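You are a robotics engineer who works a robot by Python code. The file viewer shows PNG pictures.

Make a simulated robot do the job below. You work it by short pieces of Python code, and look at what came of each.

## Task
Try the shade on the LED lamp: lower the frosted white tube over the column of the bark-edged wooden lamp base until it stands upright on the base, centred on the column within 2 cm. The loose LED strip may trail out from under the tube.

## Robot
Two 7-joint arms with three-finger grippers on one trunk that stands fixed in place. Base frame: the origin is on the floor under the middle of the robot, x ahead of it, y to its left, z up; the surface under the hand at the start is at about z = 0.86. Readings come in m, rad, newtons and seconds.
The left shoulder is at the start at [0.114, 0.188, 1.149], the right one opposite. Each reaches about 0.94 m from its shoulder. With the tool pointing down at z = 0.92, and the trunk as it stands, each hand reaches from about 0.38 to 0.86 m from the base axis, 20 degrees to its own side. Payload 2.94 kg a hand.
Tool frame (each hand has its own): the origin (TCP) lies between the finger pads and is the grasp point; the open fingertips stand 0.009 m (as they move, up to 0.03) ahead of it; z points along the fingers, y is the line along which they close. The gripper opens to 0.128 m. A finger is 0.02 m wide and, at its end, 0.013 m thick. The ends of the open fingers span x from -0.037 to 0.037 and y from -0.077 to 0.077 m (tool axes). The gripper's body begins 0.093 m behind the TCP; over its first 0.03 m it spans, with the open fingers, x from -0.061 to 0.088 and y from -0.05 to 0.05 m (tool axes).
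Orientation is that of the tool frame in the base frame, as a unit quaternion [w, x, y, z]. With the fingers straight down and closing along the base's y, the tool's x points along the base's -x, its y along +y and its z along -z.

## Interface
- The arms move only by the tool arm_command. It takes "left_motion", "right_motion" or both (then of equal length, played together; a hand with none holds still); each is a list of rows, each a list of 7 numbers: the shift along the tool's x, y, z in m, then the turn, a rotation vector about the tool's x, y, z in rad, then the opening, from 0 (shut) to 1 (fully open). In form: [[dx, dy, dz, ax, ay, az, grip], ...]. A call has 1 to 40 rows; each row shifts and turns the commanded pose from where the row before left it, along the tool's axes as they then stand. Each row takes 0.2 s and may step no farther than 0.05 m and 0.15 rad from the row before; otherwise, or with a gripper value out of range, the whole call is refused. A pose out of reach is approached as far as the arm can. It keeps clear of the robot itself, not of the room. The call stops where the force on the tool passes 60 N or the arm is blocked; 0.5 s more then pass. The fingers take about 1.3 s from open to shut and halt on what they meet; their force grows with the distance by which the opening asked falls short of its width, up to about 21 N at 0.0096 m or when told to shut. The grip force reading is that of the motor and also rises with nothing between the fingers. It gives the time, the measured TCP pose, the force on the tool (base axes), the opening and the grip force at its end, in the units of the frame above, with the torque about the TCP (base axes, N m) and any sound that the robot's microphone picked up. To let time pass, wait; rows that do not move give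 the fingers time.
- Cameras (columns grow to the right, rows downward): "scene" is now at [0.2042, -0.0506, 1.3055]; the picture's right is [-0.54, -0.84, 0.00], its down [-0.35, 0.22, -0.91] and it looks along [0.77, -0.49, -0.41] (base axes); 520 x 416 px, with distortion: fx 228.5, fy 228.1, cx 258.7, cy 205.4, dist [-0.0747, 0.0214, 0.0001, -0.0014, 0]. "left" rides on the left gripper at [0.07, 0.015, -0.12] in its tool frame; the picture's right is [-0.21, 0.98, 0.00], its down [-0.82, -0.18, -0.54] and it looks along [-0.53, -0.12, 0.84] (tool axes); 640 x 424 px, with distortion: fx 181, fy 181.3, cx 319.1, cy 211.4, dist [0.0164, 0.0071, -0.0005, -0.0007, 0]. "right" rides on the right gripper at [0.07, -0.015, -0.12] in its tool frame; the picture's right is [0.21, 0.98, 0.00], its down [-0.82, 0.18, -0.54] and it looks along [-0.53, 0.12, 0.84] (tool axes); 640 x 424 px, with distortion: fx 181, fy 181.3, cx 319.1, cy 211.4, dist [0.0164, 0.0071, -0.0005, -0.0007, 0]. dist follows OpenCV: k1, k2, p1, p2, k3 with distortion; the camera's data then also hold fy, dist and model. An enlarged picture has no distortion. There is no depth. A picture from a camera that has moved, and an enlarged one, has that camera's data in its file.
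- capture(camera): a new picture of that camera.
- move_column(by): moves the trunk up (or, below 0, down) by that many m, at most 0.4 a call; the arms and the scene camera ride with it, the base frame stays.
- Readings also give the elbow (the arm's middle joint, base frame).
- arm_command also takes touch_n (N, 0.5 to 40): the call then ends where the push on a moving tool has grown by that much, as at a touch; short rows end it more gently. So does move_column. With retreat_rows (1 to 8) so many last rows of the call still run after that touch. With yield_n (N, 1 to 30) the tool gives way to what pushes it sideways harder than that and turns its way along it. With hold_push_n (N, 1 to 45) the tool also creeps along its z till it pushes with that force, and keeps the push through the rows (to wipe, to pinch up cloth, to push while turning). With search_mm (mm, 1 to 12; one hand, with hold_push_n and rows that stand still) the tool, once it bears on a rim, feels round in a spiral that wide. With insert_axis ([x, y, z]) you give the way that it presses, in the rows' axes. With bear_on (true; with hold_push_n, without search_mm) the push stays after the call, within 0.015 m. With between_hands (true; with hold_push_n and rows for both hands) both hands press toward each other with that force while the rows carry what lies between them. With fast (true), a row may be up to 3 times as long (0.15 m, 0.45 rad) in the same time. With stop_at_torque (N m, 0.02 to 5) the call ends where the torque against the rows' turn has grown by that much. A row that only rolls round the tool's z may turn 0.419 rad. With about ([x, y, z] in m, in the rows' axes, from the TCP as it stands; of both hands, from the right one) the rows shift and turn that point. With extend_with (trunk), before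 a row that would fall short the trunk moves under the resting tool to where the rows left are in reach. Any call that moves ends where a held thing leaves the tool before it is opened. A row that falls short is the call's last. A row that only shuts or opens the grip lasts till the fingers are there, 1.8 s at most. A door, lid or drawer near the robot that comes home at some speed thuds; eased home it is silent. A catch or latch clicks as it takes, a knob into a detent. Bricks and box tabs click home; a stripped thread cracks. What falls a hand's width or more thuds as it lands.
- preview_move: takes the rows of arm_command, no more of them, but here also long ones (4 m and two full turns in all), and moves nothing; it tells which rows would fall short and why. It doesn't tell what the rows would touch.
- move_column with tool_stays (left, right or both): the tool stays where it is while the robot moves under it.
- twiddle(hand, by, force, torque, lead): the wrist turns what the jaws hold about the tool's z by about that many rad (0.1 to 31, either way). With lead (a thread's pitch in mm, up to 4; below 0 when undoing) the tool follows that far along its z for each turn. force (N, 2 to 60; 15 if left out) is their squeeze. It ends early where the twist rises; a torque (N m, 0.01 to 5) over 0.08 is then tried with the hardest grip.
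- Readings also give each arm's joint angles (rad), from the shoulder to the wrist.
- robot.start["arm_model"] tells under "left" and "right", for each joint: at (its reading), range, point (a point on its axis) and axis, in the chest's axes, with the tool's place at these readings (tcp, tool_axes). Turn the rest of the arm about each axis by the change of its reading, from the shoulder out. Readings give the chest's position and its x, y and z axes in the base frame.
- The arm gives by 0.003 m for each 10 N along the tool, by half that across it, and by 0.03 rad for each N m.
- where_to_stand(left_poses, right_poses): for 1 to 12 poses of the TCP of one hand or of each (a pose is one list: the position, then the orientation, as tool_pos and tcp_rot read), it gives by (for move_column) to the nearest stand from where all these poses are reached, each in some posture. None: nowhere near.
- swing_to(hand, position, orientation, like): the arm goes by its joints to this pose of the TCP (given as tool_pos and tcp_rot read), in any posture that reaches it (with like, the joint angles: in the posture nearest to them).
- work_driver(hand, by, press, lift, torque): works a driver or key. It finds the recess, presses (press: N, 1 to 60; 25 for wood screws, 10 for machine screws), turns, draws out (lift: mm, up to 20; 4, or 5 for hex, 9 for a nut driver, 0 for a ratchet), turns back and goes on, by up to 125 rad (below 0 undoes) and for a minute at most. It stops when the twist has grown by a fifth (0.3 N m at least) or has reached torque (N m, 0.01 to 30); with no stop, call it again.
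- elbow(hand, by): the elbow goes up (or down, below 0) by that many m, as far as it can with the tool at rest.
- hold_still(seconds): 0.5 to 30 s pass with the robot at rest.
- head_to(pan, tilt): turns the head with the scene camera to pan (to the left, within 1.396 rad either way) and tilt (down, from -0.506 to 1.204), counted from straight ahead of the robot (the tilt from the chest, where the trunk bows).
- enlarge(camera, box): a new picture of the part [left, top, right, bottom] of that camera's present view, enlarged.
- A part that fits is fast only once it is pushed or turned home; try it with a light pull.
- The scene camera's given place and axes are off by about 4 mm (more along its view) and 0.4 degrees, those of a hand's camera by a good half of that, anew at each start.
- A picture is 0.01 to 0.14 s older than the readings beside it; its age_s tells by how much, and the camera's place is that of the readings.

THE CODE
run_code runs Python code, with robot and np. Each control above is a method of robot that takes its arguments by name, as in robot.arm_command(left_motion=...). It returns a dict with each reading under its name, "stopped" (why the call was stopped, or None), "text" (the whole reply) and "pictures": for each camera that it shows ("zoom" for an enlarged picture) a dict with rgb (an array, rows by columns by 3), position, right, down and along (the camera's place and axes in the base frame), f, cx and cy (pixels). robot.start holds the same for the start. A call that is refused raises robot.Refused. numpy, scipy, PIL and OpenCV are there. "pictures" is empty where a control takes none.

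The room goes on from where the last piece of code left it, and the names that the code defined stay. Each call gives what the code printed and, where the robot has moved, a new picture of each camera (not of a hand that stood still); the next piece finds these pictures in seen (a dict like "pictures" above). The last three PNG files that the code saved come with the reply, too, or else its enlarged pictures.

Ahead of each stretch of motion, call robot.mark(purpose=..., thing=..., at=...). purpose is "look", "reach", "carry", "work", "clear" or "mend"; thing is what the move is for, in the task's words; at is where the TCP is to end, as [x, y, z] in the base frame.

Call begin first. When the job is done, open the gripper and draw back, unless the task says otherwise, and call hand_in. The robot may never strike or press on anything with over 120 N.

Request:
begin()

```text
The code runs in /workdir/runs/start0.
clock: 0.0
left_tool_pos: [0.4879, -0.0183, 1.1969]
left_tcp_rot: [-0.001, 0.0, 1.0, 0.0]
left_ft_force: [-0.7, -1.4, -0.9]
left_moment: [0.0, 0.03, -0.03]
left_width: 0.1282
left_finger_force: 0.0
left_joint angles: [2.386, 0.859, -0.958, 1.684, -1.15, 2.011, -1.625]
left_elbow: [0.4447, 0.2785, 1.2815]
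right_tool_pos: [0.4231, -0.4492, 1.155]
right_tcp_rot: [0.0, -0.001, 1.0, -0.001]
right_ft_force: [0.1, 0.4, -0.3]
right_moment: [-0.02, -0.01, 0.0]
right_width: 0.128
right_finger_force: 0.1
right_joint angles: [1.117, 2.398, -0.466, 1.794, 2.29, -1.597, 0.141]
right_elbow: [0.0881, -0.471, 1.3626]
trunk travel left (down, up): [-0.343, 0.204]
chest position: [0.0666, -0.0002, 1.1364]
chest axes: [[0.8446, 0.0, -0.5355], [0.0, 1.0, 0.0], [0.5355, 0.0, 0.8446]]
head pan, tilt: [-0.572, 0.428]
at 0 s; pictures: scene, right, left
```

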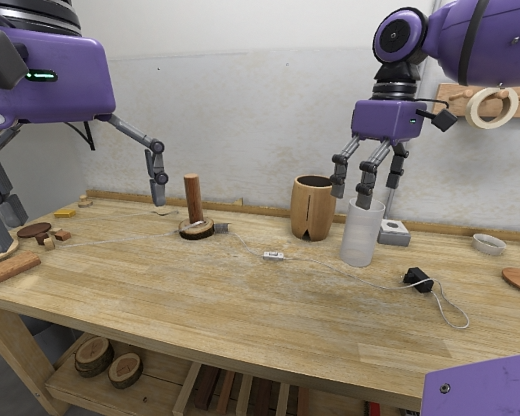

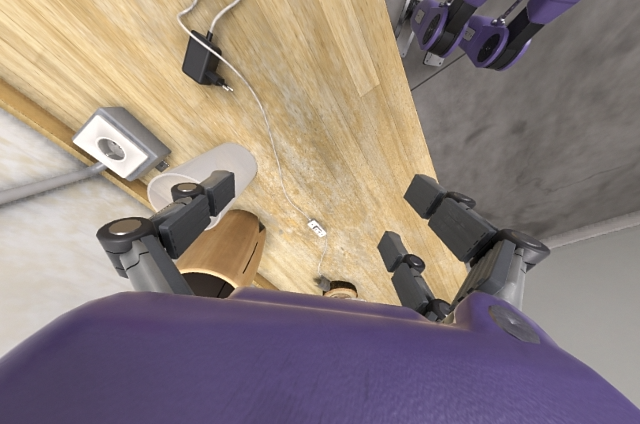

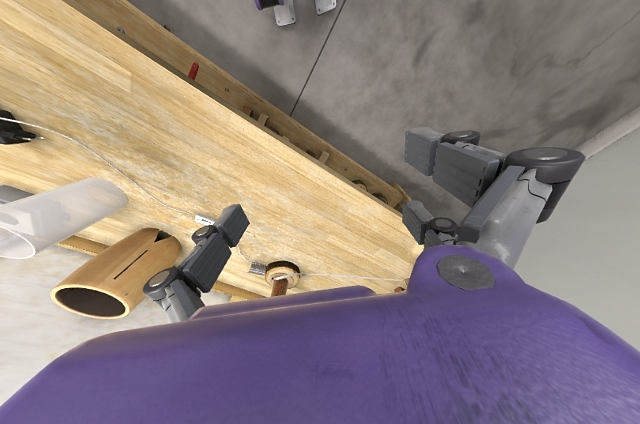

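```python
import json
from PIL import Image
s=robot.start
print(s.keys())
for k,v in s['pictures'].items():
    print(k,{a:(b if a!='rgb' else b.shape) for a,b in v.items()})
print(s['arm_model'])
z1=robot.enlarge(camera='scene',box=[150,160,260,260])
z2=robot.enlarge(camera='scene',box=[310,175,420,285])
for z in (z1,z2):
    print({a:(b if a!='rgb' else b.shape) for a,b in z['pictures']['zoom'].items()})
```

```text
dict_keys(['stopped', 'text', 'clock', 'left_tool_pos', 'left_tcp_rot', 'left_ft_force', 'left_moment', 'left_width', 'left_finger_force', 'left_joint angles', 'left_elbow', 'right_tool_pos', 'right_tcp_rot', 'right_ft_force', 'right_moment', 'right_width', 'right_finger_force', 'right_joint angles', 'right_elbow', 'trunk travel left (down, up)', 'chest position', 'chest axes', 'head pan, tilt', 'pictures', 'arm_model'])
scene {'position': array([ 0.2042, -0.0506,  1.3055]), 'right': array([-0.5416, -0.8406,  0.    ]), 'down': array([-0.3482,  0.2243, -0.9102]), 'along': array([ 0.7651, -0.493 , -0.4142]), 'f': 228.5, 'cx': 258.7, 'cy': 205.4, 'fy': 228.1, 'dist': array([-0.0747,  0.0214,  0.0001, -0.0014,  0.    ]), 'model': 'radial', 'age_s': 0.031, 'rgb': (416, 520, 3)}
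right {'position': array([ 0.3528, -0.464 ,  1.2748]), 'right': array([-2.156e-01,  9.765e-01, -1.000e-04]), 'down': array([0.8212, 0.1813, 0.5409]), 'along': array([ 0.5283,  0.1165, -0.841 ]), 'f': 181.0, 'cx': 319.1, 'cy': 211.4, 'fy': 181.3, 'dist': array([ 0.0164,  0.0071, -0.0005, -0.0007,  0.    ]), 'model': 'radial', 'age_s': 0.03, 'rgb': (424, 640, 3)}
left {'position': array([ 0.4186, -0.0034,  1.3154]), 'right': array([ 2.145e-01,  9.767e-01, -4.000e-04]), 'down': array([ 0.822 , -0.1804,  0.5401]), 'along': array([ 0.5274, -0.1163, -0.8416]), 'f': 181.0, 'cx': 319.1, 'cy': 211.4, 'fy': 181.3, 'dist': array([ 0.0164,  0.0071, -0.0005, -0.0007,  0.    ]), 'model': 'radial', 'age_s': 0.048, 'rgb': (424, 640, 3)}
{'left': {'at': [2.38639, 0.85888, -0.95836, 1.68459, -1.14965, 2.00992, -1.62473], 'range': [[-1.15192, 2.96706], [-0.40143, 2.56563], [-2.56563, 2.56563], [0.03491, 2.51327], [-2.86234, 2.86234], [-2.00713, 2.00713], [-3.00197, 3.00197]], 'point': [[0.02, 0.1256, 0.0], [0.0348, 0.1876, 0.0356], [0.0982, 0.2229, 0.1171], [0.2425, 0.2782, 0.3221], [0.2401, 0.188, 0.3884], [0.1975, -0.0185, 0.4765], [0.227, -0.0185, 0.43]], 'axis': [[0.0, -0.9553, -0.2955], [-0.7282, -0.2026, 0.6548], [-0.5811, -0.3241, -0.7465], [0.8047, -0.3654, -0.4678], [0.1864, 0.9038, -0.3853], [0.8434, 0.054, 0.5346], [-0.5354, 0.0001, 0.8446]], 'slides': [False, False, False, False, False, False, False], 'tcp': [0.3249, -0.0185, 0.2754], 'tool_axes': [[-0.8446, -0.0002, -0.5354], [-0.0001, 1.0, -0.0002], [0.5354, -0.0001, -0.8446]]}, 'right': {'at': [1.11719, 2.39896, -0.46548, 1.79402, 2.2897, -1.59663, 0.14067], 'range': [[-1.15192, 2.96706], [-0.40143, 2.56563], [-2.56563, 2.56563], [0.03491, 2.51327], [-2.86234, 2.86234], [-2.00713, 2.00713], [-3.00197, 3.00197]], 'point': [[0.02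, -0.1256, 0.0], [0.0394, -0.195, 0.0116], [-0.0101, -0.278, 0.0625], [-0.1023, -0.4725, 0.2023], [-0.0226, -0.4809, 0.2805], [0.1652, -0.4488, 0.4066], [0.1946, -0.4489, 0.3602]], 'axis': [[0.0, -0.9553, 0.2955], [-0.4383, -0.2656, -0.8587], [-0.4529, -0.7599, 0.4662], [-0.4971, 0.6494, 0.5755], [0.822, 0.1401, 0.5519], [0.1183, -0.9901, 0.0751], [0.5355, -0.0001, -0.8445]], 'slides': [False, False, False, False, False, False, False], 'tcp': [0.2926, -0.4489, 0.2056], 'tool_axes': [[-0.8445, 0.0001, -0.5355], [0.0002, 1.0, 0.0], [0.5355, -0.0001, -0.8445]]}}
{'position': array([ 0.2042, -0.0506,  1.3055]), 'right': array([-0.5416, -0.8406,  0.    ]), 'down': array([-0.3482,  0.2243, -0.9102]), 'along': array([ 0.7651, -0.4929, -0.4142]), 'f': 934.2, 'cx': 483.5, 'cy': 189.3, 'age_s': 0.034, 'rgb': (417, 520, 3)}
{'position': array([ 0.2042, -0.0506,  1.3055]), 'right': array([-0.5416, -0.8406,  0.    ]), 'down': array([-0.3482,  0.2243, -0.9102]), 'along': array([ 0.7651, -0.4929, -0.4142]), 'f': 829.9, 'cx': -140.1, 'cy': 114.8, 'age_s': 0.051, 'rgb': (417, 520, 3)}
at 3 s; pictures: 002_zoom.png, 003_zoom.png
```

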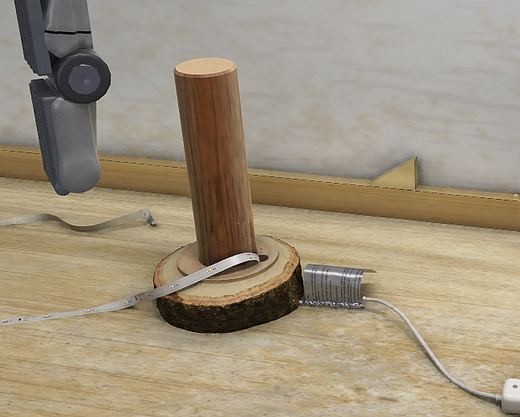

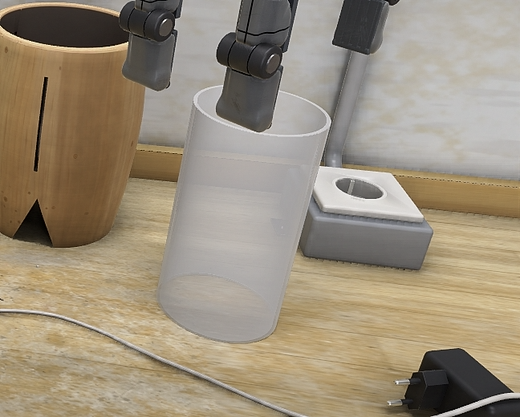

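```python
import cv2
from scipy.spatial.transform import Rotation as Rot
from scipy.optimize import least_squares
def ray(cam,u,v):
    fx=cam['f'];fy=cam.get('fy',fx)
    if 'dist' in cam:
        K=np.array([[fx,0,cam['cx']],[0,fy,cam['cy']],[0,0,1]])
        x,y=cv2.undistortPointsIter(np.array([[[u,v]]],float),K,np.array(cam['dist'],float),None,None,(cv2.TERM_CRITERIA_COUNT|cv2.TERM_CRITERIA_EPS,100,1e-9))[0,0]
    else:
        x=(u-cam['cx'])/fx;y=(v-cam['cy'])/fy
    d=x*np.array(cam['right'])+y*np.array(cam['down'])+np.array(cam['along'])
    return d/np.linalg.norm(d)
def proj(cam,P):
    P=np.atleast_2d(P)-np.array(cam['position'])
    X=P@np.array(cam['right']);Y=P@np.array(cam['down']);Z=P@np.array(cam['along'])
    x=X/Z;y=Y/Z
    if 'dist' in cam:
        k1,k2,p1,p2,k3=cam['dist'];r2=x*x+y*y
        g=1+k1*r2+k2*r2**2+k3*r2**3
        x,y=x*g+2*p1*x*y+p2*(r2+2*x*x),y*g+p1*(r2+2*y*y)+2*p2*x*y
    return np.stack([cam['f']*x+cam['cx'],cam.get('fy',cam['f'])*y+cam['cy']],1)
def onz(cam,u,v,z):
    d=ray(cam,u,v);p=np.array(cam['position']);return p+d*(z-p[2])/d[2]
def tri(obs):
    A=np.zeros((3,3));b=np.zeros(3)
    for cam,u,v in obs:
        d=ray(cam,u,v);M=np.eye(3)-np.outer(d,d);A+=M;b+=M@np.array(cam['position'])
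    P=np.linalg.solve(A,b)
    return P,[np.round(proj(c,P)[0]-[u,v],1) for c,u,v in obs]
Z1=z1['pictures']['zoom'];Z2=z2['pictures']['zoom']
Z3=robot.enlarge(camera='left',box=[240,240,325,308])['pictures']['zoom']
Z4=robot.enlarge(camera='right',box=[135,125,275,245])['pictures']['zoom']
Z5=robot.enlarge(camera='left',box=[0,160,140,275])['pictures']['zoom']
```

```text
at 6 s; pictures: 004_zoom.png, 005_zoom.png, 006_zoom.png
```

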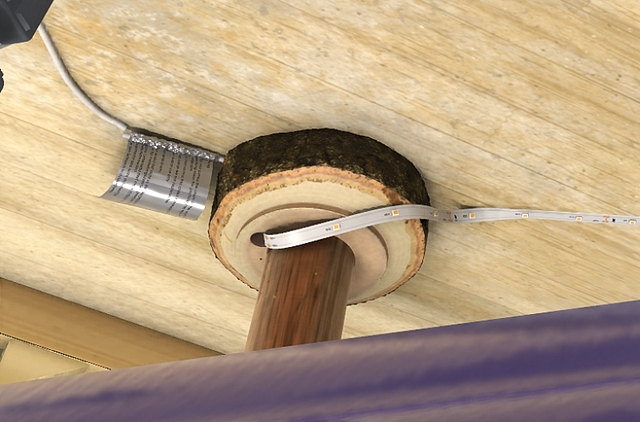

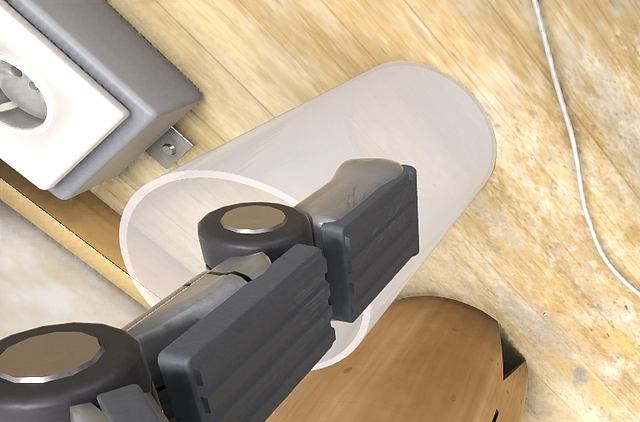

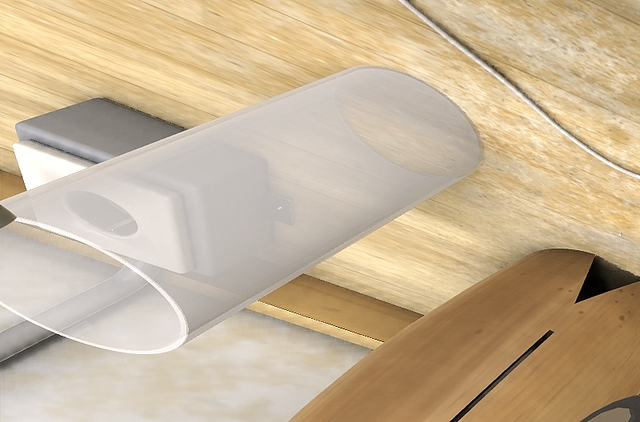

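```python
def circ(c,r,z,n=360):
    t=np.linspace(0,2*np.pi,n,endpoint=False)
    return np.stack([c[0]+r*np.cos(t),c[1]+r*np.sin(t),np.full(n,z)],1)
def dcirc(cam,pts,c,r,z):
    q=proj(cam,circ(c,r,z,720));out=[]
    for p in pts:
        d=np.linalg.norm(q-p,axis=1);i=d.argmin()
        t=q[(i+1)%720]-q[i-1];n=np.array([t[1],-t[0]]);n/=np.linalg.norm(n)
        out.append((np.array(p)-q[i])@n)
    return out
top=[(Z2,[(192,100),(331,120),(300,135),(215,86),(290,93)]),
     (Z4,[(120,228),(135,192),(185,171),(240,175),(290,198),(128,272),(150,303),(325,367),(355,352),(368,322)]),
     (Z5,[(17,217),(70,233),(130,263),(175,303),(188,335),(160,353),(100,348),(40,326)])]
bot=[(Z2,[(159,298),(176,326),(205,338),(240,343),(265,339),(275,328)]),
     (Z4,[(400,61),(440,71),(475,98),(497,145),(490,175)]),
     (Z5,[(365,67),(400,72),(440,92),(470,120),(484,150),(470,173)])]
def res(p):
    o=[]
    for cam,pts in top:o+=dcirc(cam,pts,p[:2],p[2],p[4])
    for cam,pts in bot:o+=dcirc(cam,pts,p[:2],p[2],p[3])
    return o
g=onz(Z2,217,308,0.86);print(g)
f=least_squares(res,[g[0],g[1],0.045,0.86,1.03]);print(f.x,np.round(f.fun,1))
T=f.x
def overlay(cam,curves,name=None,scale=2):
    im=cv2.resize(np.ascontiguousarray(cam['rgb']),None,fx=scale,fy=scale,interpolation=cv2.INTER_CUBIC)
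    for C in curves:
        q=(proj(cam,C)+0.5)*scale-0.5
        for a in q[::4]:
            if abs(a).max()<1e4: cv2.circle(im,(int(round(a[0])),int(round(a[1]))),1,(255,0,0),-1)
    if name: Image.fromarray(im).save(name)
    return im
for i,c in enumerate((Z2,Z4,Z5)): overlay(c,[circ(T[:2],T[2],T[3]),circ(T[:2],T[2],T[4])],f'o{i}.png')
print(tri([(Z1,262,258),(Z3,258,240)]))
print(tri([(Z1,364,299),(Z3,127,130)]))
```

```text
[ 0.52510604 -0.62154249  0.86      ]
[ 0.52747683 -0.62422638  0.04817982  0.85852924  1.04414034] [-0.7 -1.7  2.5 -1.8 -2.1 -1.3 -0.8  1.8  1.3  3.2 -3.1 -1.8 -2.4 -4.
  0.6 -4.2 -3.4 -3.  -0.2  2.5  4.8  3.1  2.8  1.5 -1.7  0.3  1.2  0.3
  1.5  1.5  2.4  1.6 -1.1 -0.2 -1.6 -1.4 -0.9 -0.3  0.3  4.8]
(array([ 0.89691724, -0.27096566,  0.92066964]), [array([-0.9,  1.1]), array([-1.8,  1.5])])
(array([ 0.8333611 , -0.3325025 ,  0.88947142]), [array([-2.8,  3.9]), array([-6.3,  4.9])])
at 6 s; pictures: o0.png, o1.png, o2.png
```

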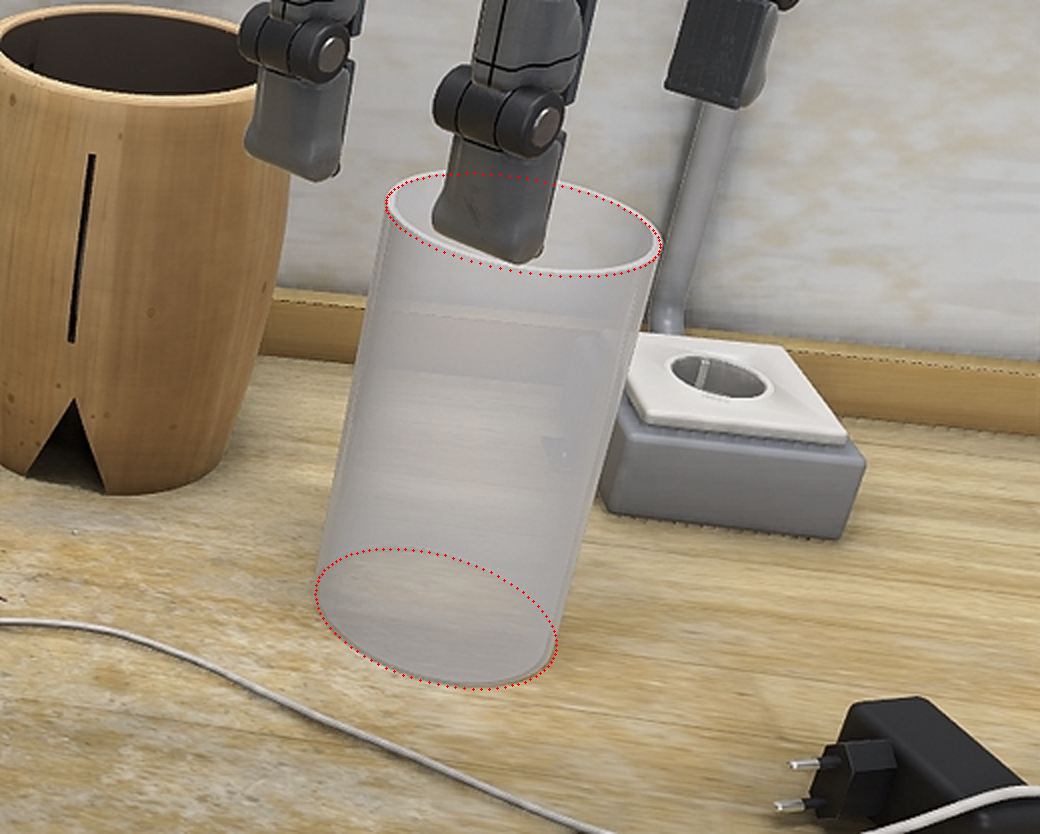

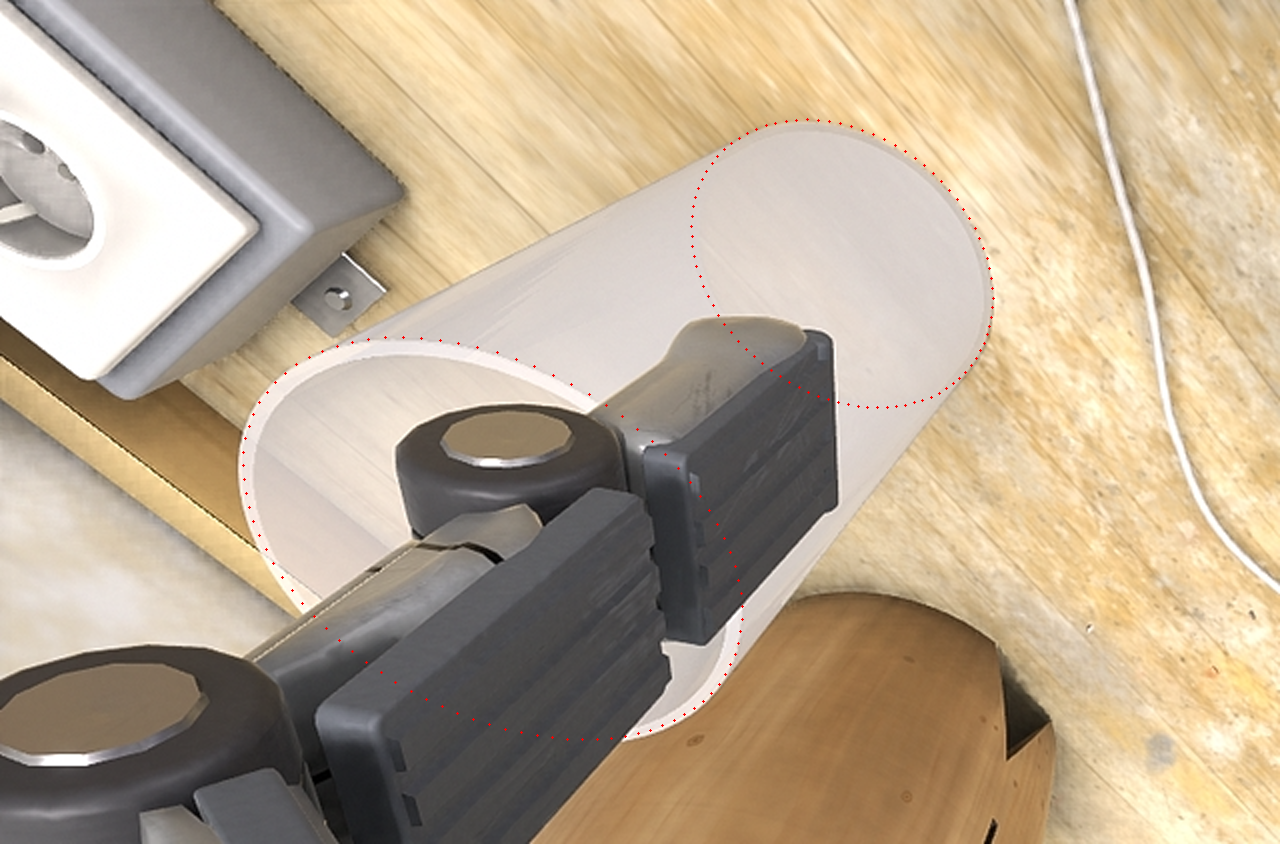

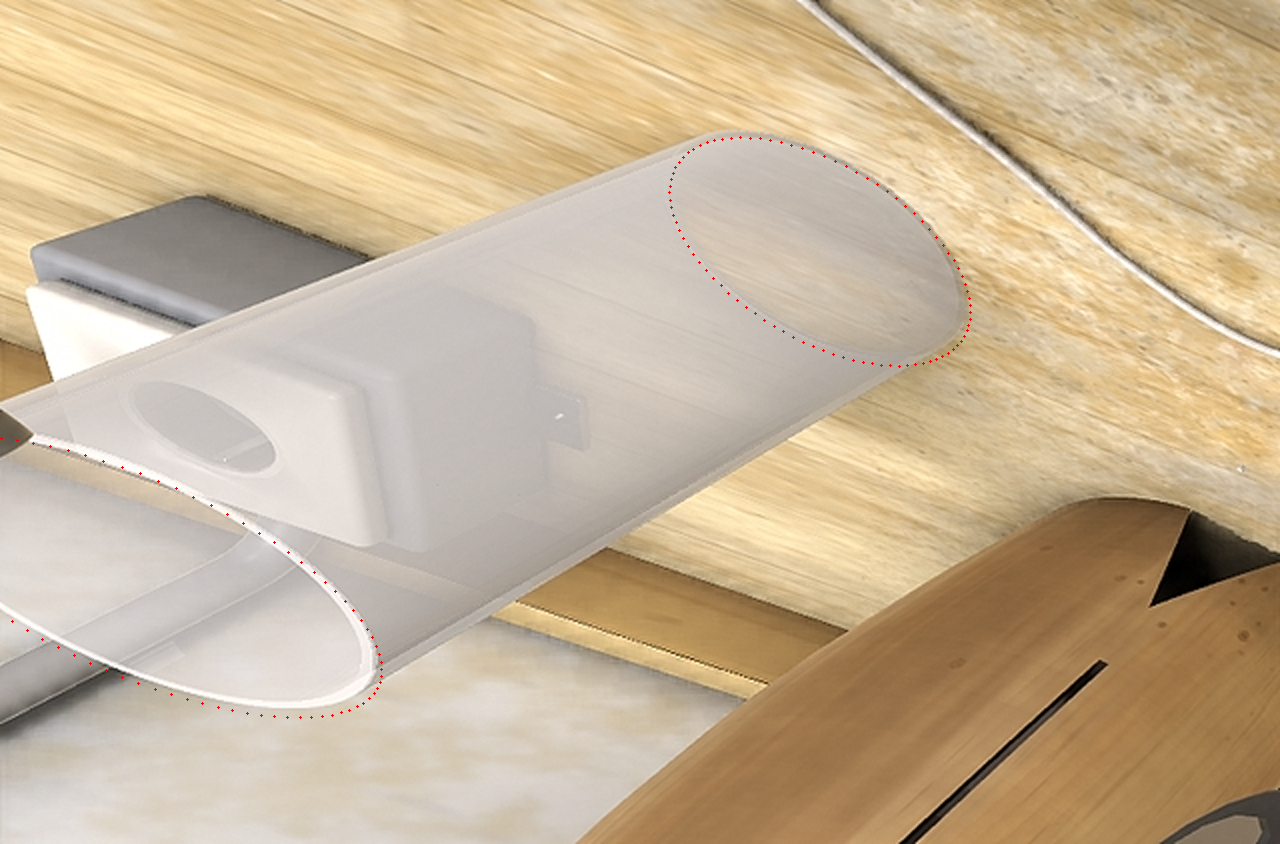

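```python
Z6=robot.enlarge(camera='right',box=[300,260,380,315])['pictures']['zoom']
Z7=robot.enlarge(camera='scene',box=[172,205,232,250])['pictures']['zoom']
Z8=robot.enlarge(camera='scene',box=[20,150,280,310])['pictures']['zoom']
```

```text
at 10 s; pictures: 007_zoom.png, 008_zoom.png, 009_zoom.png
```

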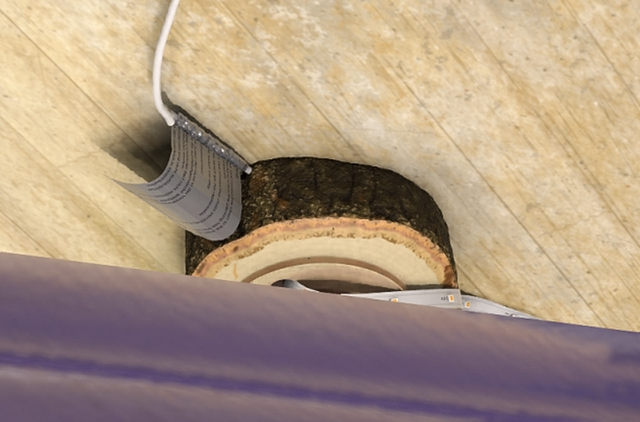

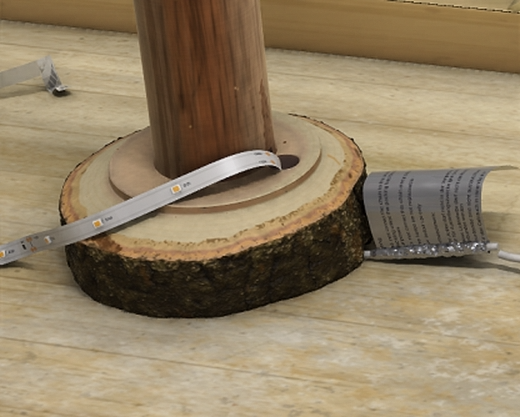

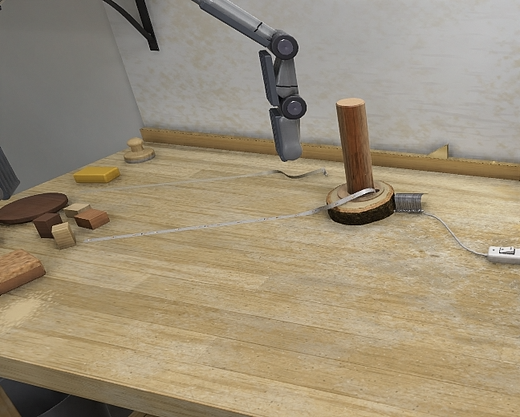

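```python
print('cable at base',tri([(Z7,366,254),(Z3,221,159),(Z6,248,171)]))
print('cable at tag',tri([(Z7,497,249),(Z3,127,130),(Z6,172,120)]))
print('led2',tri([(Z7,98,224),(Z3,395,212),(Z6,451,298)]))
print('led1',tri([(Z7,176,188),(Z3,336,227),(Z6,394,301)]))
print('led3',tri([(Z7,2,253),(Z3,472,216),(Z6,467,304)]))
disc=[(Z7,[(108,170),(120,190),(200,207),(250,198),(295,180),(321,146),(305,122),(125,143)]),
      (Z3,[(237,240),(250,220),(280,208),(310,206),(375,235),(388,262),(375,283),(245,265)]),
      (Z6,[(265,272),(300,263),(340,262),(380,270),(402,285)])]
colb=[(Z7,[(156,168),(165,176),(275,146)]),(Z3,[(353,255),(345,243)])]
colt=[(Z1,[(174,70),(236,65),(205,58),(205,78)])]
def res(p):
    o=[]
    for cam,pts in disc:o+=dcirc(cam,pts,p[:2],p[2],p[3])
    for cam,pts in colb:o+=dcirc(cam,pts,p[:2],p[4],p[3])
    for cam,pts in colt:o+=dcirc(cam,pts,p[:2],p[4],p[5])
    return o
g=onz(Z7,215,158,0.9);print(g)
f=least_squares(res,[g[0],g[1],0.045,0.9,0.025,1.07]);print(f.x,np.round(f.fun,1));B=f.x
for i,c in enumerate((Z1,Z3,Z6)): overlay(c,[circ(B[:2],B[2],B[3]),circ(B[:2],B[4],B[3]),circ(B[:2],B[4],B[5])],f'o{i}.png')
```

```text
cable at base (array([ 0.89040469, -0.30182596,  0.86805875]), [array([5.2, 5.3]), array([0.8, 5.9]), array([ 2.8, -1. ])])
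cable at tag (array([ 0.85472526, -0.34525849,  0.87270076]), [array([2.9, 8.9]), array([-2.4, 10.9]), array([ 4.1, -4.2])])
led2 (array([ 0.91793844, -0.20050507,  0.90083813]), [array([5.4, 7. ]), array([0.9, 5.6]), array([2.6, 0.9])])
led1 (array([ 0.91115909, -0.23151697,  0.9108391 ]), [array([5.2, 7.8]), array([0.5, 5.7]), array([2.6, 1.8])])
led3 (array([ 0.96634336, -0.17013392,  0.87163528]), [array([5.5, 8.3]), array([0.7, 5.4]), array([2.5, 2.3])])
[ 0.95504285 -0.25927593  0.9       ]
[ 0.93626716 -0.25550371  0.04385555  0.90806067  0.02493857  1.08234167] [-3.5  3.2  6.7  8.1  7.2  2.3 -3.9 -5.5 -0.  -5.  -5.7 -6.  -2.2 -0.2
  6.2  9.5 -7.9 -5.2 -2.6 -1.   3.3 -1.8  4.  -0.1 -0.8 -2.9  0.6  0.9
 -1.6 -0.7]
at 10 s; pictures: o0.png, o1.png, o2.png
```

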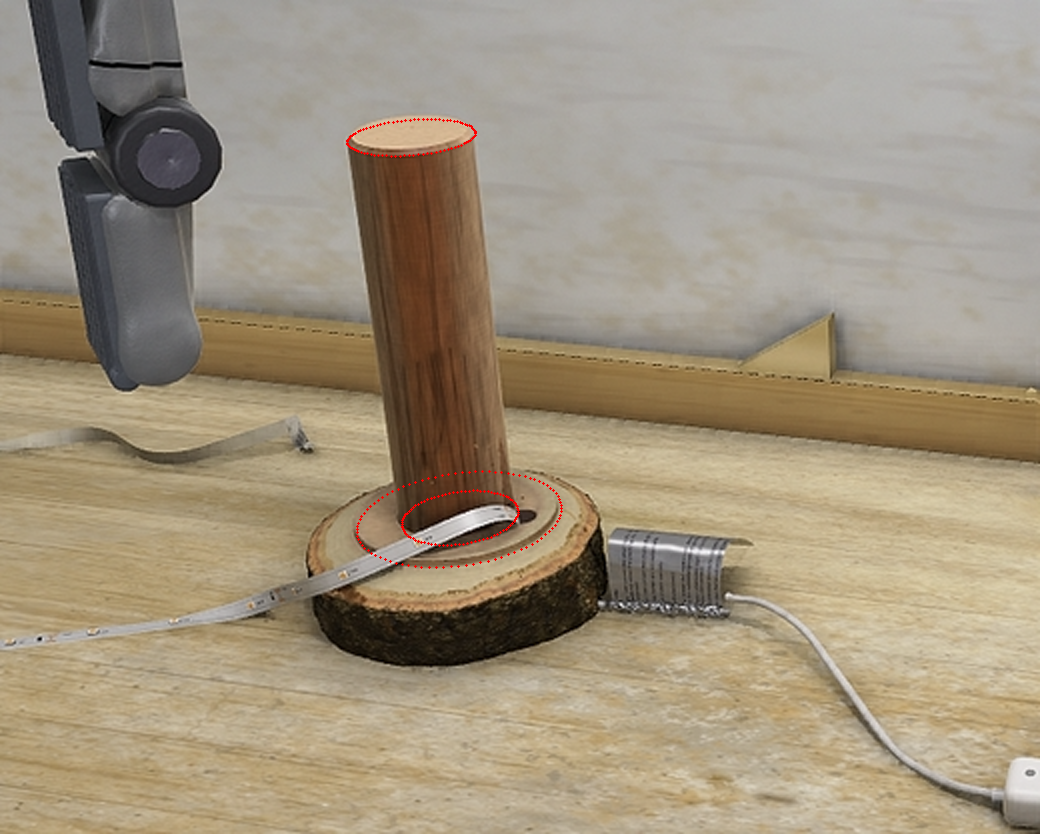

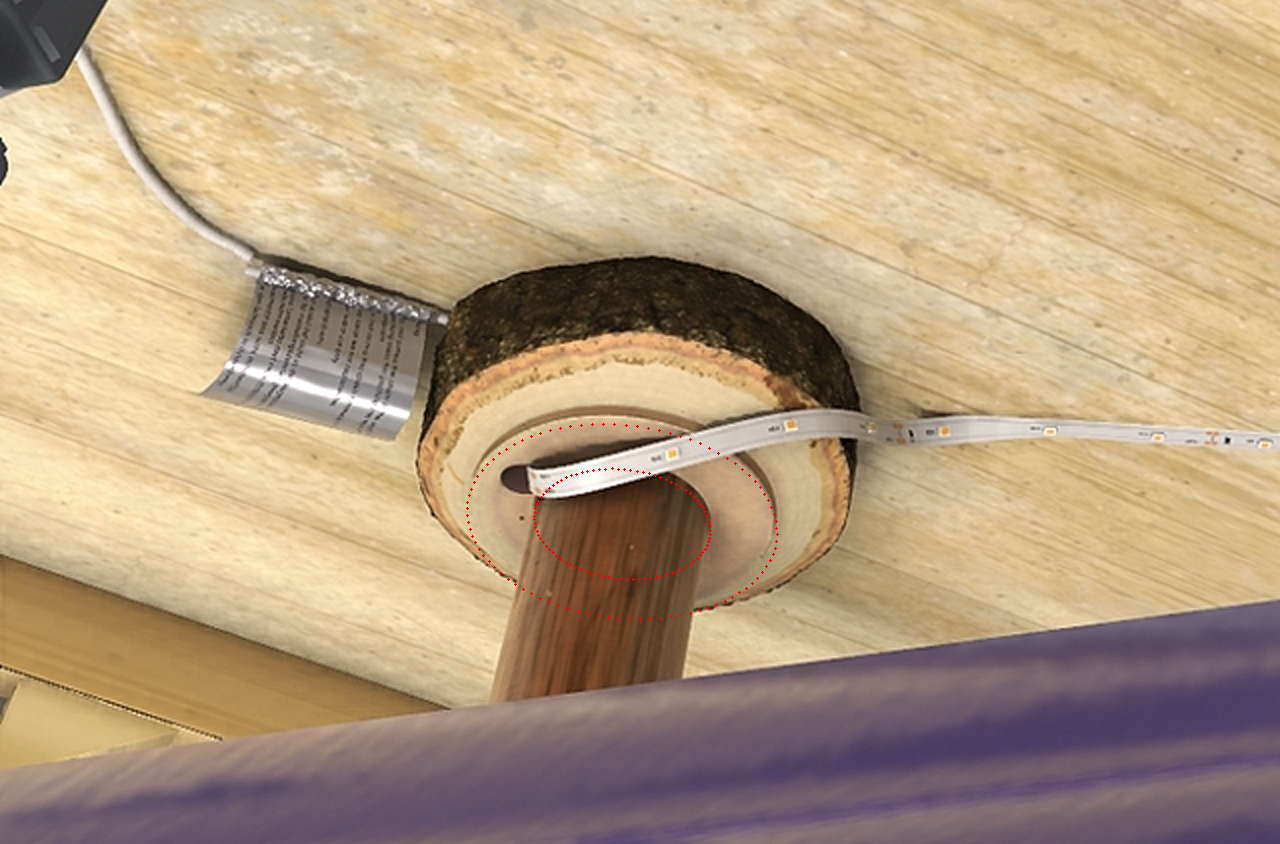

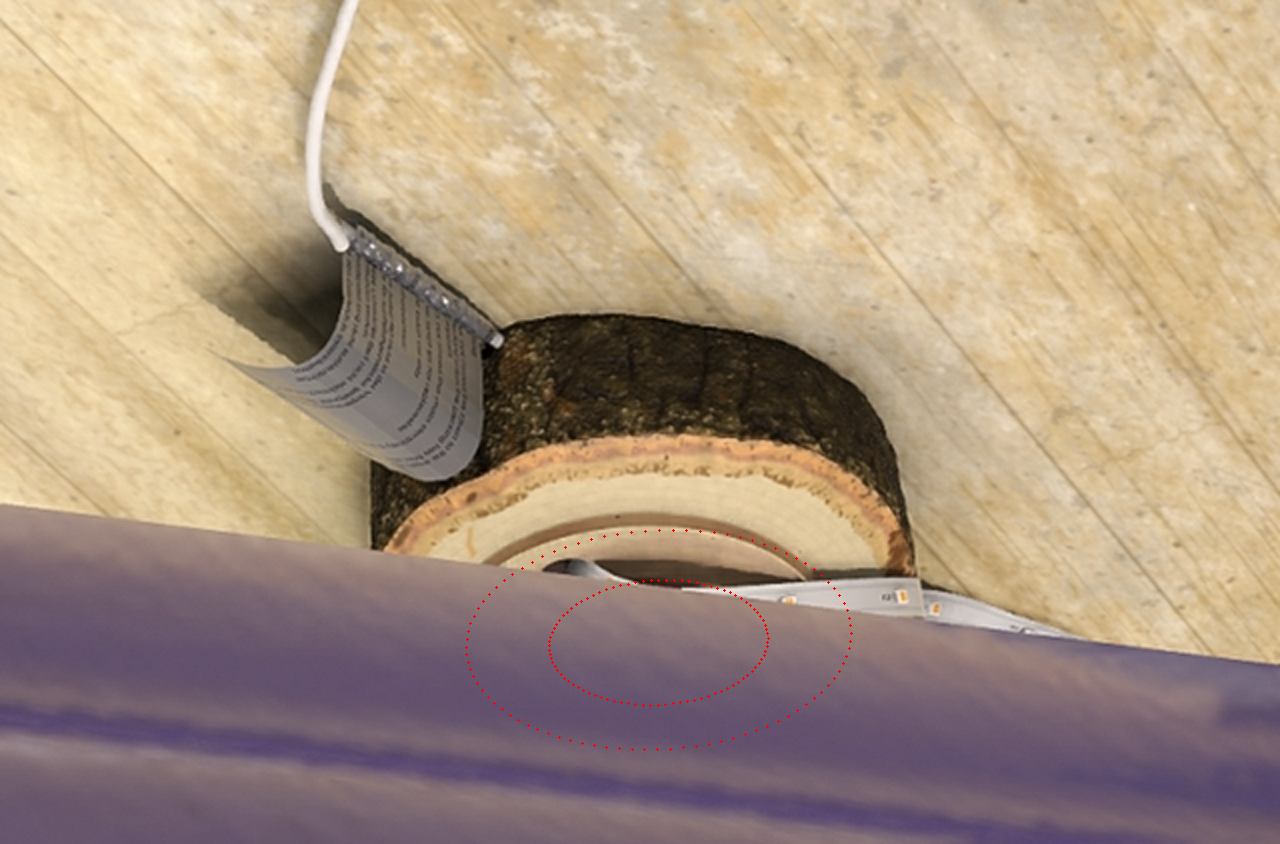

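```python
S0=s['pictures']['scene'];R0=s['pictures']['right'];L0=s['pictures']['left']
vt=[(Z2,[(0,22),(20,8),(60,3),(100,8),(30,43),(70,52),(110,52)]),(L0,[(51,291),(70,284),(100,289),(122,301),(129,312),(110,318),(80,314),(60,304)])]
f=least_squares(lambda p:sum([dcirc(c,pts,p[:2],p[2],p[3]) for c,pts in vt],[]),[0.69,-0.57,0.07,1.07]);print('vase top',f.x,np.round(f.fun,1));V=f.x
print('adapter',onz(R0,203,58,0.89),onz(S0,418,279,0.89))
print('socket',onz(R0,112,150,0.92),onz(S0,393,226,0.92))
print('back rail',onz(S0,100,197,0.86),onz(S0,250,213,0.86),onz(S0,450,234,0.86))
print('front edge',onz(S0,0,299,0.86),onz(S0,200,352,0.86),onz(S0,400,396,0.86))
def q2R(q):return Rot.from_quat([q[1],q[2],q[3],q[0]])
def R2q(R):q=R.as_quat();return [q[3],q[0],q[1],q[2]]
def side(h,t,up=True):
    h,t=np.radians([h,t]);z=np.array([np.cos(h)*np.cos(t),np.sin(h)*np.cos(t),-np.sin(t)])
    x=np.array([np.cos(h)*np.sin(t),np.sin(h)*np.sin(t),np.cos(t)])*(1 if up else -1)
    return Rot.from_matrix(np.stack([x,np.cross(z,x),z],1))
def rows_from(p,R,poses,grip):
    out=[];p=np.array(p,float)
    for i,(p2,R2) in enumerate(poses):
        g=grip[i] if hasattr(grip,'__len__') else grip
        out.append([*map(float,R.inv().apply(np.array(p2)-p)),*map(float,(R.inv()*R2).as_rotvec()),float(g)]);p=np.array(p2,float);R=R2
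    return out
M=s['arm_model']['right']
def fk(q,st=s):
    pts=[np.array(a) for a in M['point']]+[np.array(M['tcp'])];ax=[np.array(a) for a in M['axis']];Rt=np.array(M['tool_axes']).T
    for i in range(7):
        R=Rot.from_rotvec(ax[i]/np.linalg.norm(ax[i])*(q[i]-M['at'][i])).as_matrix()
        for j in range(i+1,8):pts[j]=pts[i]+R@(pts[j]-pts[i])
        for j in range(i+1,7):ax[j]=R@ax[j]
        Rt=R@Rt
    C=np.array(st['chest axes']).T;c=np.array(st['chest position'])
    return np.array([c+C@p for p in pts]),Rot.from_matrix(C@Rt)
P,R=fk(s['right_joint angles']);print(np.round(P,3),R2q(R))
p0=np.array(s['right_tool_pos']);Rs=q2R(s['right_tcp_rot'])
for up in (True,False):
  for h in (-60,-45,-30):
    Rg=side(h,15,up);pg=np.array([T[0],T[1],0.99]);pre=pg-0.09*Rg.apply([0,0,1])
    Rp=side(15,15,up)
    poses=[(pre+[0,0,0.04],Rg),(pg,Rg),(pg+[0,0,0.26],Rg),([B[0],B[1],1.25],Rp),([B[0],B[1],1.03],Rp)]
    try:
        r=robot.preview_move(right_motion=rows_from(p0,Rs,poses,1));print(up,h,np.degrees((Rs.inv()*Rg).magnitude()),r['text'])
    except robot.Refused as e:print(up,h,e)
```

```text
vase top [ 0.71778195 -0.61736266  0.06889795  1.05881238] [ 1.9 -1.3 -2.8 -1.7  2.1  0.2  0.3  0.1 -2.4 -2.3 -1.4 -2.4  1.5  1.7
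  3.3]
adapter [ 0.34885292 -0.65600443  0.89      ] [ 0.35048751 -0.64435308  0.89      ]
socket [ 0.52658145 -0.81979925  0.92      ] [ 0.51770304 -0.80844749  0.92      ]
back rail [1.57276781 0.06697804 0.86      ] [ 0.9800096  -0.50511209  0.86      ] [ 0.40626967 -1.05488427  0.86      ]
front edge [0.89819942 0.28792759 0.86      ] [ 0.50051831 -0.10386541  0.86      ] [ 0.23969303 -0.35942272  0.86      ]
[[ 0.083 -0.126  1.126]
 [ 0.106 -0.195  1.125]
 [ 0.092 -0.278  1.195]
 [ 0.089 -0.473  1.362]
 [ 0.198 -0.481  1.385]
 [ 0.424 -0.449  1.391]
 [ 0.424 -0.449  1.336]
 [ 0.424 -0.449  1.153]] [np.float64(-0.0005869353393873118), np.float64(0.00018945819820073725), np.float64(0.9999996899591692), np.float64(0.0004895856042676132)]
True -60 133.10725606115327 right hand would fall short: row 4, 5 (row 4: joint 2 at its end (1 is at the shoulder); short by 0.04 m and 0.087 rad; another posture of the arm reaches the last pose; with extend_with the robot looks for a place from which the rows are in reach)
True -45 144.49591386809925 right hand would fall short: row 4, 5 (row 4: joint 2 at its end (1 is at the shoulder); short by 0.038 m and 0.07 rad; another posture of the arm reaches the last pose; with extend_with the robot looks for a place from which the rows are in reach)
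True -30 156.14321111299108 right hand would fall short: row 4, 5 (row 4: the arm would meet the robot's body; short by 0.148 m and 0.209 rad; another posture of the arm reaches the last pose; with extend_with the robot looks for a place from which the rows are in reach)
False -60 93.2183482297622 right hand would fall short: row 4, 5 (row 4: the arm would meet the robot's body; short by 0.149 m and 0.367 rad; another posture of the arm reaches the last pose; with extend_with the robot looks for a place from which the rows are in reach)
False -45 85.74129406346322 right hand would fall short: row 1, 2, 4, 5 (row 1: the arm would meet the robot's body; short by 0.072 m and 0.681 rad; another posture of the arm reaches the last pose; with extend_with the robot looks for a place from which the rows are in reach)
False -30 79.95943518432338 right hand would fall short: row 1, 2, 3, 4, 5 (row 1: the arm would meet the robot's body; short by 0.102 m and 0.838 rad; another posture of the arm reaches the last pose; with extend_with the robot looks for a place from which the rows are in reach)
at 13 s; pictures: scene
```

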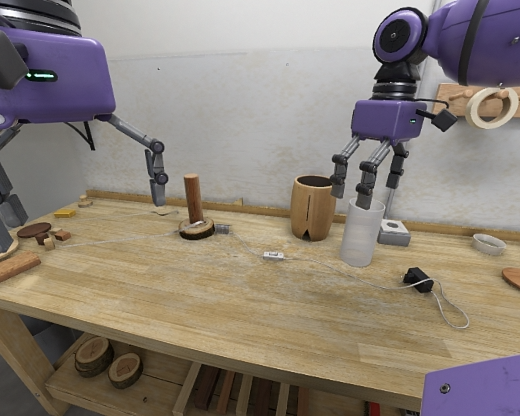

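```python
rng=np.array(M['range']);q0=np.array(s['right_joint angles'])
def ik(p,R,qi,ez=None,w=0.002,st=s):
    def r(q):
        P,Rt=fk(q,st);o=[*(P[7]-p),*(0.3*(Rt*R.inv()).as_rotvec())]
        if ez is not None:o.append(0.3*(P[3,2]-ez))
        return o+list(w*(q-qi))
    f=least_squares(r,np.clip(qi,rng[:,0]+1e-3,rng[:,1]-1e-3),bounds=(rng[:,0],rng[:,1]),max_nfev=60)
    return f.x,np.linalg.norm(f.fun[:6])
np.set_printoptions(precision=3,suppress=True,linewidth=160)
rs=np.random.RandomState(0)
def fam(p,R,ezs):
    for ez in ezs:
        sols=[]
        for k in range(8):
            qi=q0 if k==0 else rs.uniform(rng[:,0],rng[:,1])
            q,e=ik(p,R,qi,ez,w=0.0005)
            if e<0.002 and abs(fk(q)[0][3,2]-ez)<0.01 and not any(np.abs(q-a).max()<0.1 for a in sols):sols.append(q)
        for q in sols:print('  ez',ez,q,'elbow',fk(q)[0][3],'wrist',fk(q)[0][5])
print('grasp');fam(np.array([T[0],T[1],0.99]),side(-50,15),[0.9,1.0,1.1,1.2,1.3])
print('over');fam(np.array([B[0],B[1],1.24]),side(10,15),[1.1,1.2,1.3])
```

```text
grasp
  ez 0.9 [ 0.304  0.899  0.583  2.148 -0.039 -1.309 -2.212] elbow [ 0.081 -0.488  0.9  ] wrist [ 0.38  -0.448  1.052]
  ez 0.9 [ 1.485  0.057  1.505  2.186 -0.123 -1.114  2.346] elbow [ 0.392 -0.147  0.9  ] wrist [ 0.38  -0.448  1.052]
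  ez 1.0 [ 0.083  1.187  0.516  2.136  0.027 -1.311 -1.839] elbow [ 0.06  -0.541  1.   ] wrist [ 0.38  -0.448  1.051]
  ez 1.0 [ 1.815  0.085  1.799  2.184 -0.075 -1.077  1.939] elbow [ 0.447 -0.121  1.   ] wrist [ 0.38  -0.448  1.052]
  ez 1.1 [-0.176  1.447  0.542  2.122  0.083 -1.292 -1.508] elbow [ 0.066 -0.563  1.1  ] wrist [ 0.38  -0.448  1.051]
  ez 1.2 [ 2.36   2.174 -2.262  2.169  0.047 -1.231 -1.178] elbow [ 0.094 -0.549  1.2  ] wrist [ 0.38  -0.448  1.051]
  ez 1.2 [ 2.331  0.354  2.239  2.17   0.028 -1.06   1.196] elbow [ 0.476 -0.161  1.2  ] wrist [ 0.38  -0.448  1.052]
  ez 1.2 [-0.745  1.688  0.879  2.095  0.122 -1.255 -1.168] elbow [ 0.097 -0.556  1.2  ] wrist [ 0.38  -0.448  1.051]
  ez 1.3 [ 0.704  2.186 -0.837  2.167  0.17  -1.186 -0.75 ] elbow [ 0.16 -0.51  1.3 ] wrist [ 0.38  -0.448  1.051]
  ez 1.3 [ 2.584  0.608  2.427  2.159  0.077 -1.08   0.751] elbow [ 0.445 -0.229  1.3  ] wrist [ 0.38  -0.448  1.052]
over
  ez 1.1 [ 1.78   0.87  -0.207  1.119 -2.398  0.969  0.092] elbow [ 0.444 -0.346  1.1  ] wrist [ 0.71  -0.295  1.302]
  ez 1.1 [ 1.979  0.278  0.877  1.13  -0.024 -1.217  2.519] elbow [ 0.477 -0.157  1.1  ] wrist [ 0.71  -0.295  1.302]
  ez 1.1 [ 1.787  0.91  -0.282  1.127  0.782 -0.938 -3.002] elbow [ 0.44  -0.356  1.107] wrist [ 0.709 -0.294  1.301]
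  ez 1.2 [ 2.067  1.186 -1.068  1.133  1.139 -0.624 -2.704] elbow [ 0.407 -0.403  1.2  ] wrist [ 0.71  -0.295  1.302]
  ez 1.2 [ 2.067  1.186 -1.067  1.133 -2.003  0.625  0.438] elbow [ 0.406 -0.403  1.2  ] wrist [ 0.71  -0.295  1.302]
  ez 1.2 [ 2.327  0.142  1.566  1.137 -0.473 -1.111  2.074] elbow [ 0.463 -0.089  1.2  ] wrist [ 0.71  -0.295  1.302]
  ez 1.3 [ 2.556  1.198 -2.001  1.134  1.451 -0.276 -2.479] elbow [ 0.384 -0.383  1.3  ] wrist [ 0.71  -0.295  1.302]
  ez 1.3 [ 2.631  0.239  2.155  1.132  2.325  0.892 -1.409] elbow [ 0.436 -0.099  1.3  ] wrist [ 0.71  -0.295  1.301]
at 13 s; pictures: none, as the robot has not moved
```

```python
for h,t in ((-50,15),(-60,15),(-50,20)):
  Rg=side(h,t);pg=np.array([T[0],T[1],0.985])
  hv=np.array([np.cos(np.radians(h)),np.sin(np.radians(h)),0])
  pre=pg-0.11*hv+[0,0,0.07]
  for ez in (1.05,1.15):
    q,e=ik(pre,Rg,np.array([0.083,1.187,0.516,2.136,0.027,-1.311,-1.839]),ez,w=0.0005)
    print(h,t,ez,pre,q,e,fk(q)[0][[3,5]].ravel())
    for a in np.linspace(0,1,6):
        P,R=fk(q0+(q-q0)*a);print('    ',P[7],R.apply([0,0,1]),P[3],round(np.linalg.norm(P[7,:2]-T[:2]),3))
```

```text
-50 15 1.05 [ 0.457 -0.54   1.055] [-0.101  1.272  0.737  2.501  0.168 -1.629 -1.77 ] 6.872711381342455e-07 [ 0.038 -0.553  1.05   0.309 -0.364  1.116]
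     [ 0.424 -0.449  1.153] [-0.001  0.001 -1.   ] [ 0.089 -0.473  1.362] 0.204
     [ 0.465 -0.454  1.066] [-0.02  -0.276 -0.961] [ 0.153 -0.504  1.313] 0.181
     [ 0.503 -0.451  1.003] [ 0.157 -0.424 -0.892] [ 0.182 -0.532  1.242] 0.175
     [ 0.526 -0.452  0.976] [ 0.4   -0.483 -0.779] [ 0.171 -0.553  1.163] 0.172
     [ 0.517 -0.481  0.994] [ 0.59  -0.569 -0.572] [ 0.12  -0.561  1.095] 0.143
     [ 0.457 -0.54   1.055] [ 0.621 -0.74  -0.259] [ 0.038 -0.553  1.05 ] 0.11
-50 15 1.15 [ 0.457 -0.54   1.055] [-0.503  1.467  0.946  2.484  0.225 -1.567 -1.472] 9.240897116541569e-07 [ 0.037 -0.561  1.15   0.309 -0.364  1.116]
     [ 0.424 -0.449  1.153] [-0.001  0.001 -1.   ] [ 0.089 -0.473  1.362] 0.204
     [ 0.461 -0.457  1.065] [-0.046 -0.305 -0.951] [ 0.156 -0.496  1.325] 0.179
     [ 0.492 -0.46   0.997] [ 0.102 -0.474 -0.874] [ 0.185 -0.521  1.265] 0.168
     [ 0.508 -0.468  0.965] [ 0.325 -0.547 -0.771] [ 0.17  -0.545  1.203] 0.158
     [ 0.499 -0.496  0.982] [ 0.522 -0.625 -0.58 ] [ 0.116 -0.561  1.159] 0.131
     [ 0.457 -0.54   1.055] [ 0.621 -0.74  -0.259] [ 0.037 -0.561  1.15 ] 0.11
-60 15 1.05 [ 0.472 -0.529  1.055] [ 0.221  1.378  0.435  2.441  0.124 -1.93  -1.698] 1.384856920519866e-06 [ 0.116 -0.555  1.05   0.358 -0.33   1.116]
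     [ 0.424 -0.449  1.153] [-0.001  0.001 -1.   ] [ 0.089 -0.473  1.362] 0.204
     [ 0.451 -0.473  1.079] [-0.06  -0.315 -0.947] [ 0.145 -0.503  1.318] 0.17
     [ 0.486 -0.485  1.031] [ 0.075 -0.537 -0.84 ] [ 0.178 -0.528  1.256] 0.145
     [ 0.514 -0.488  1.01 ] [ 0.289 -0.654 -0.699] [ 0.184 -0.546  1.185] 0.136
     [ 0.516 -0.499  1.02 ] [ 0.457 -0.732 -0.505] [ 0.163 -0.556  1.113] 0.126
     [ 0.472 -0.529  1.055] [ 0.483 -0.837 -0.259] [ 0.116 -0.555  1.05 ] 0.11
-60 15 1.15 [ 0.472 -0.529  1.055] [-0.131  1.63   0.62   2.422  0.297 -1.863 -1.383] 8.959719287363488e-07 [ 0.115 -0.562  1.15   0.358 -0.33   1.116]
     [ 0.424 -0.449  1.153] [-0.001  0.001 -1.   ] [ 0.089 -0.473  1.362] 0.204
     [ 0.445 -0.472  1.084] [-0.088 -0.332 -0.939] [ 0.144 -0.492  1.333] 0.173
     [ 0.472 -0.489  1.036] [ 0.009 -0.57  -0.822] [ 0.177 -0.513  1.288] 0.146
     [ 0.493 -0.498  1.011] [ 0.198 -0.702 -0.684] [ 0.183 -0.533  1.235] 0.131
     [ 0.497 -0.509  1.016] [ 0.381 -0.774 -0.506] [ 0.161 -0.551  1.186] 0.119
     [ 0.472 -0.529  1.055] [ 0.483 -0.837 -0.259] [ 0.115 -0.562  1.15 ] 0.11
-50 20 1.05 [ 0.457 -0.54   1.055] [-0.069  1.278  0.791  2.483  0.309 -1.662 -1.818] 1.0201247196100195e-06 [ 0.045 -0.554  1.05   0.313 -0.369  1.136]
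     [ 0.424 -0.449  1.153] [-0.001  0.001 -1.   ] [ 0.089 -0.473  1.362] 0.204
     [ 0.464 -0.448  1.07 ] [-0.02  -0.253 -0.967] [ 0.152 -0.504  1.314] 0.188
     [ 0.5   -0.441  1.011] [ 0.147 -0.389 -0.91 ] [ 0.182 -0.531  1.243] 0.185
     [ 0.522 -0.443  0.986] [ 0.379 -0.445 -0.811] [ 0.172 -0.552  1.166] 0.181
     [ 0.515 -0.475  1.001] [ 0.566 -0.536 -0.626] [ 0.124 -0.561  1.097] 0.149
     [ 0.457 -0.54   1.055] [ 0.604 -0.72  -0.342] [ 0.045 -0.554  1.05 ] 0.11
-50 20 1.15 [ 0.457 -0.54   1.055] [-0.494  1.46   1.017  2.467  0.371 -1.557 -1.531] 1.1012134951750765e-06 [ 0.036 -0.561  1.15   0.313 -0.369  1.136]
     [ 0.424 -0.449  1.153] [-0.001  0.001 -1.   ] [ 0.089 -0.473  1.362] 0.204
     [ 0.462 -0.449  1.068] [-0.041 -0.276 -0.96 ] [ 0.155 -0.496  1.325] 0.187
     [ 0.492 -0.446  1.002] [ 0.1   -0.425 -0.9  ] [ 0.185 -0.522  1.265] 0.181
     [ 0.507 -0.454  0.97 ] [ 0.312 -0.49  -0.814] [ 0.17  -0.545  1.203] 0.172
     [ 0.498 -0.487  0.985] [ 0.505 -0.577 -0.642] [ 0.116 -0.561  1.16 ] 0.14
     [ 0.457 -0.54   1.055] [ 0.604 -0.72  -0.342] [ 0.036 -0.561  1.15 ] 0.11
at 13 s; pictures: none, as the robot has not moved
```

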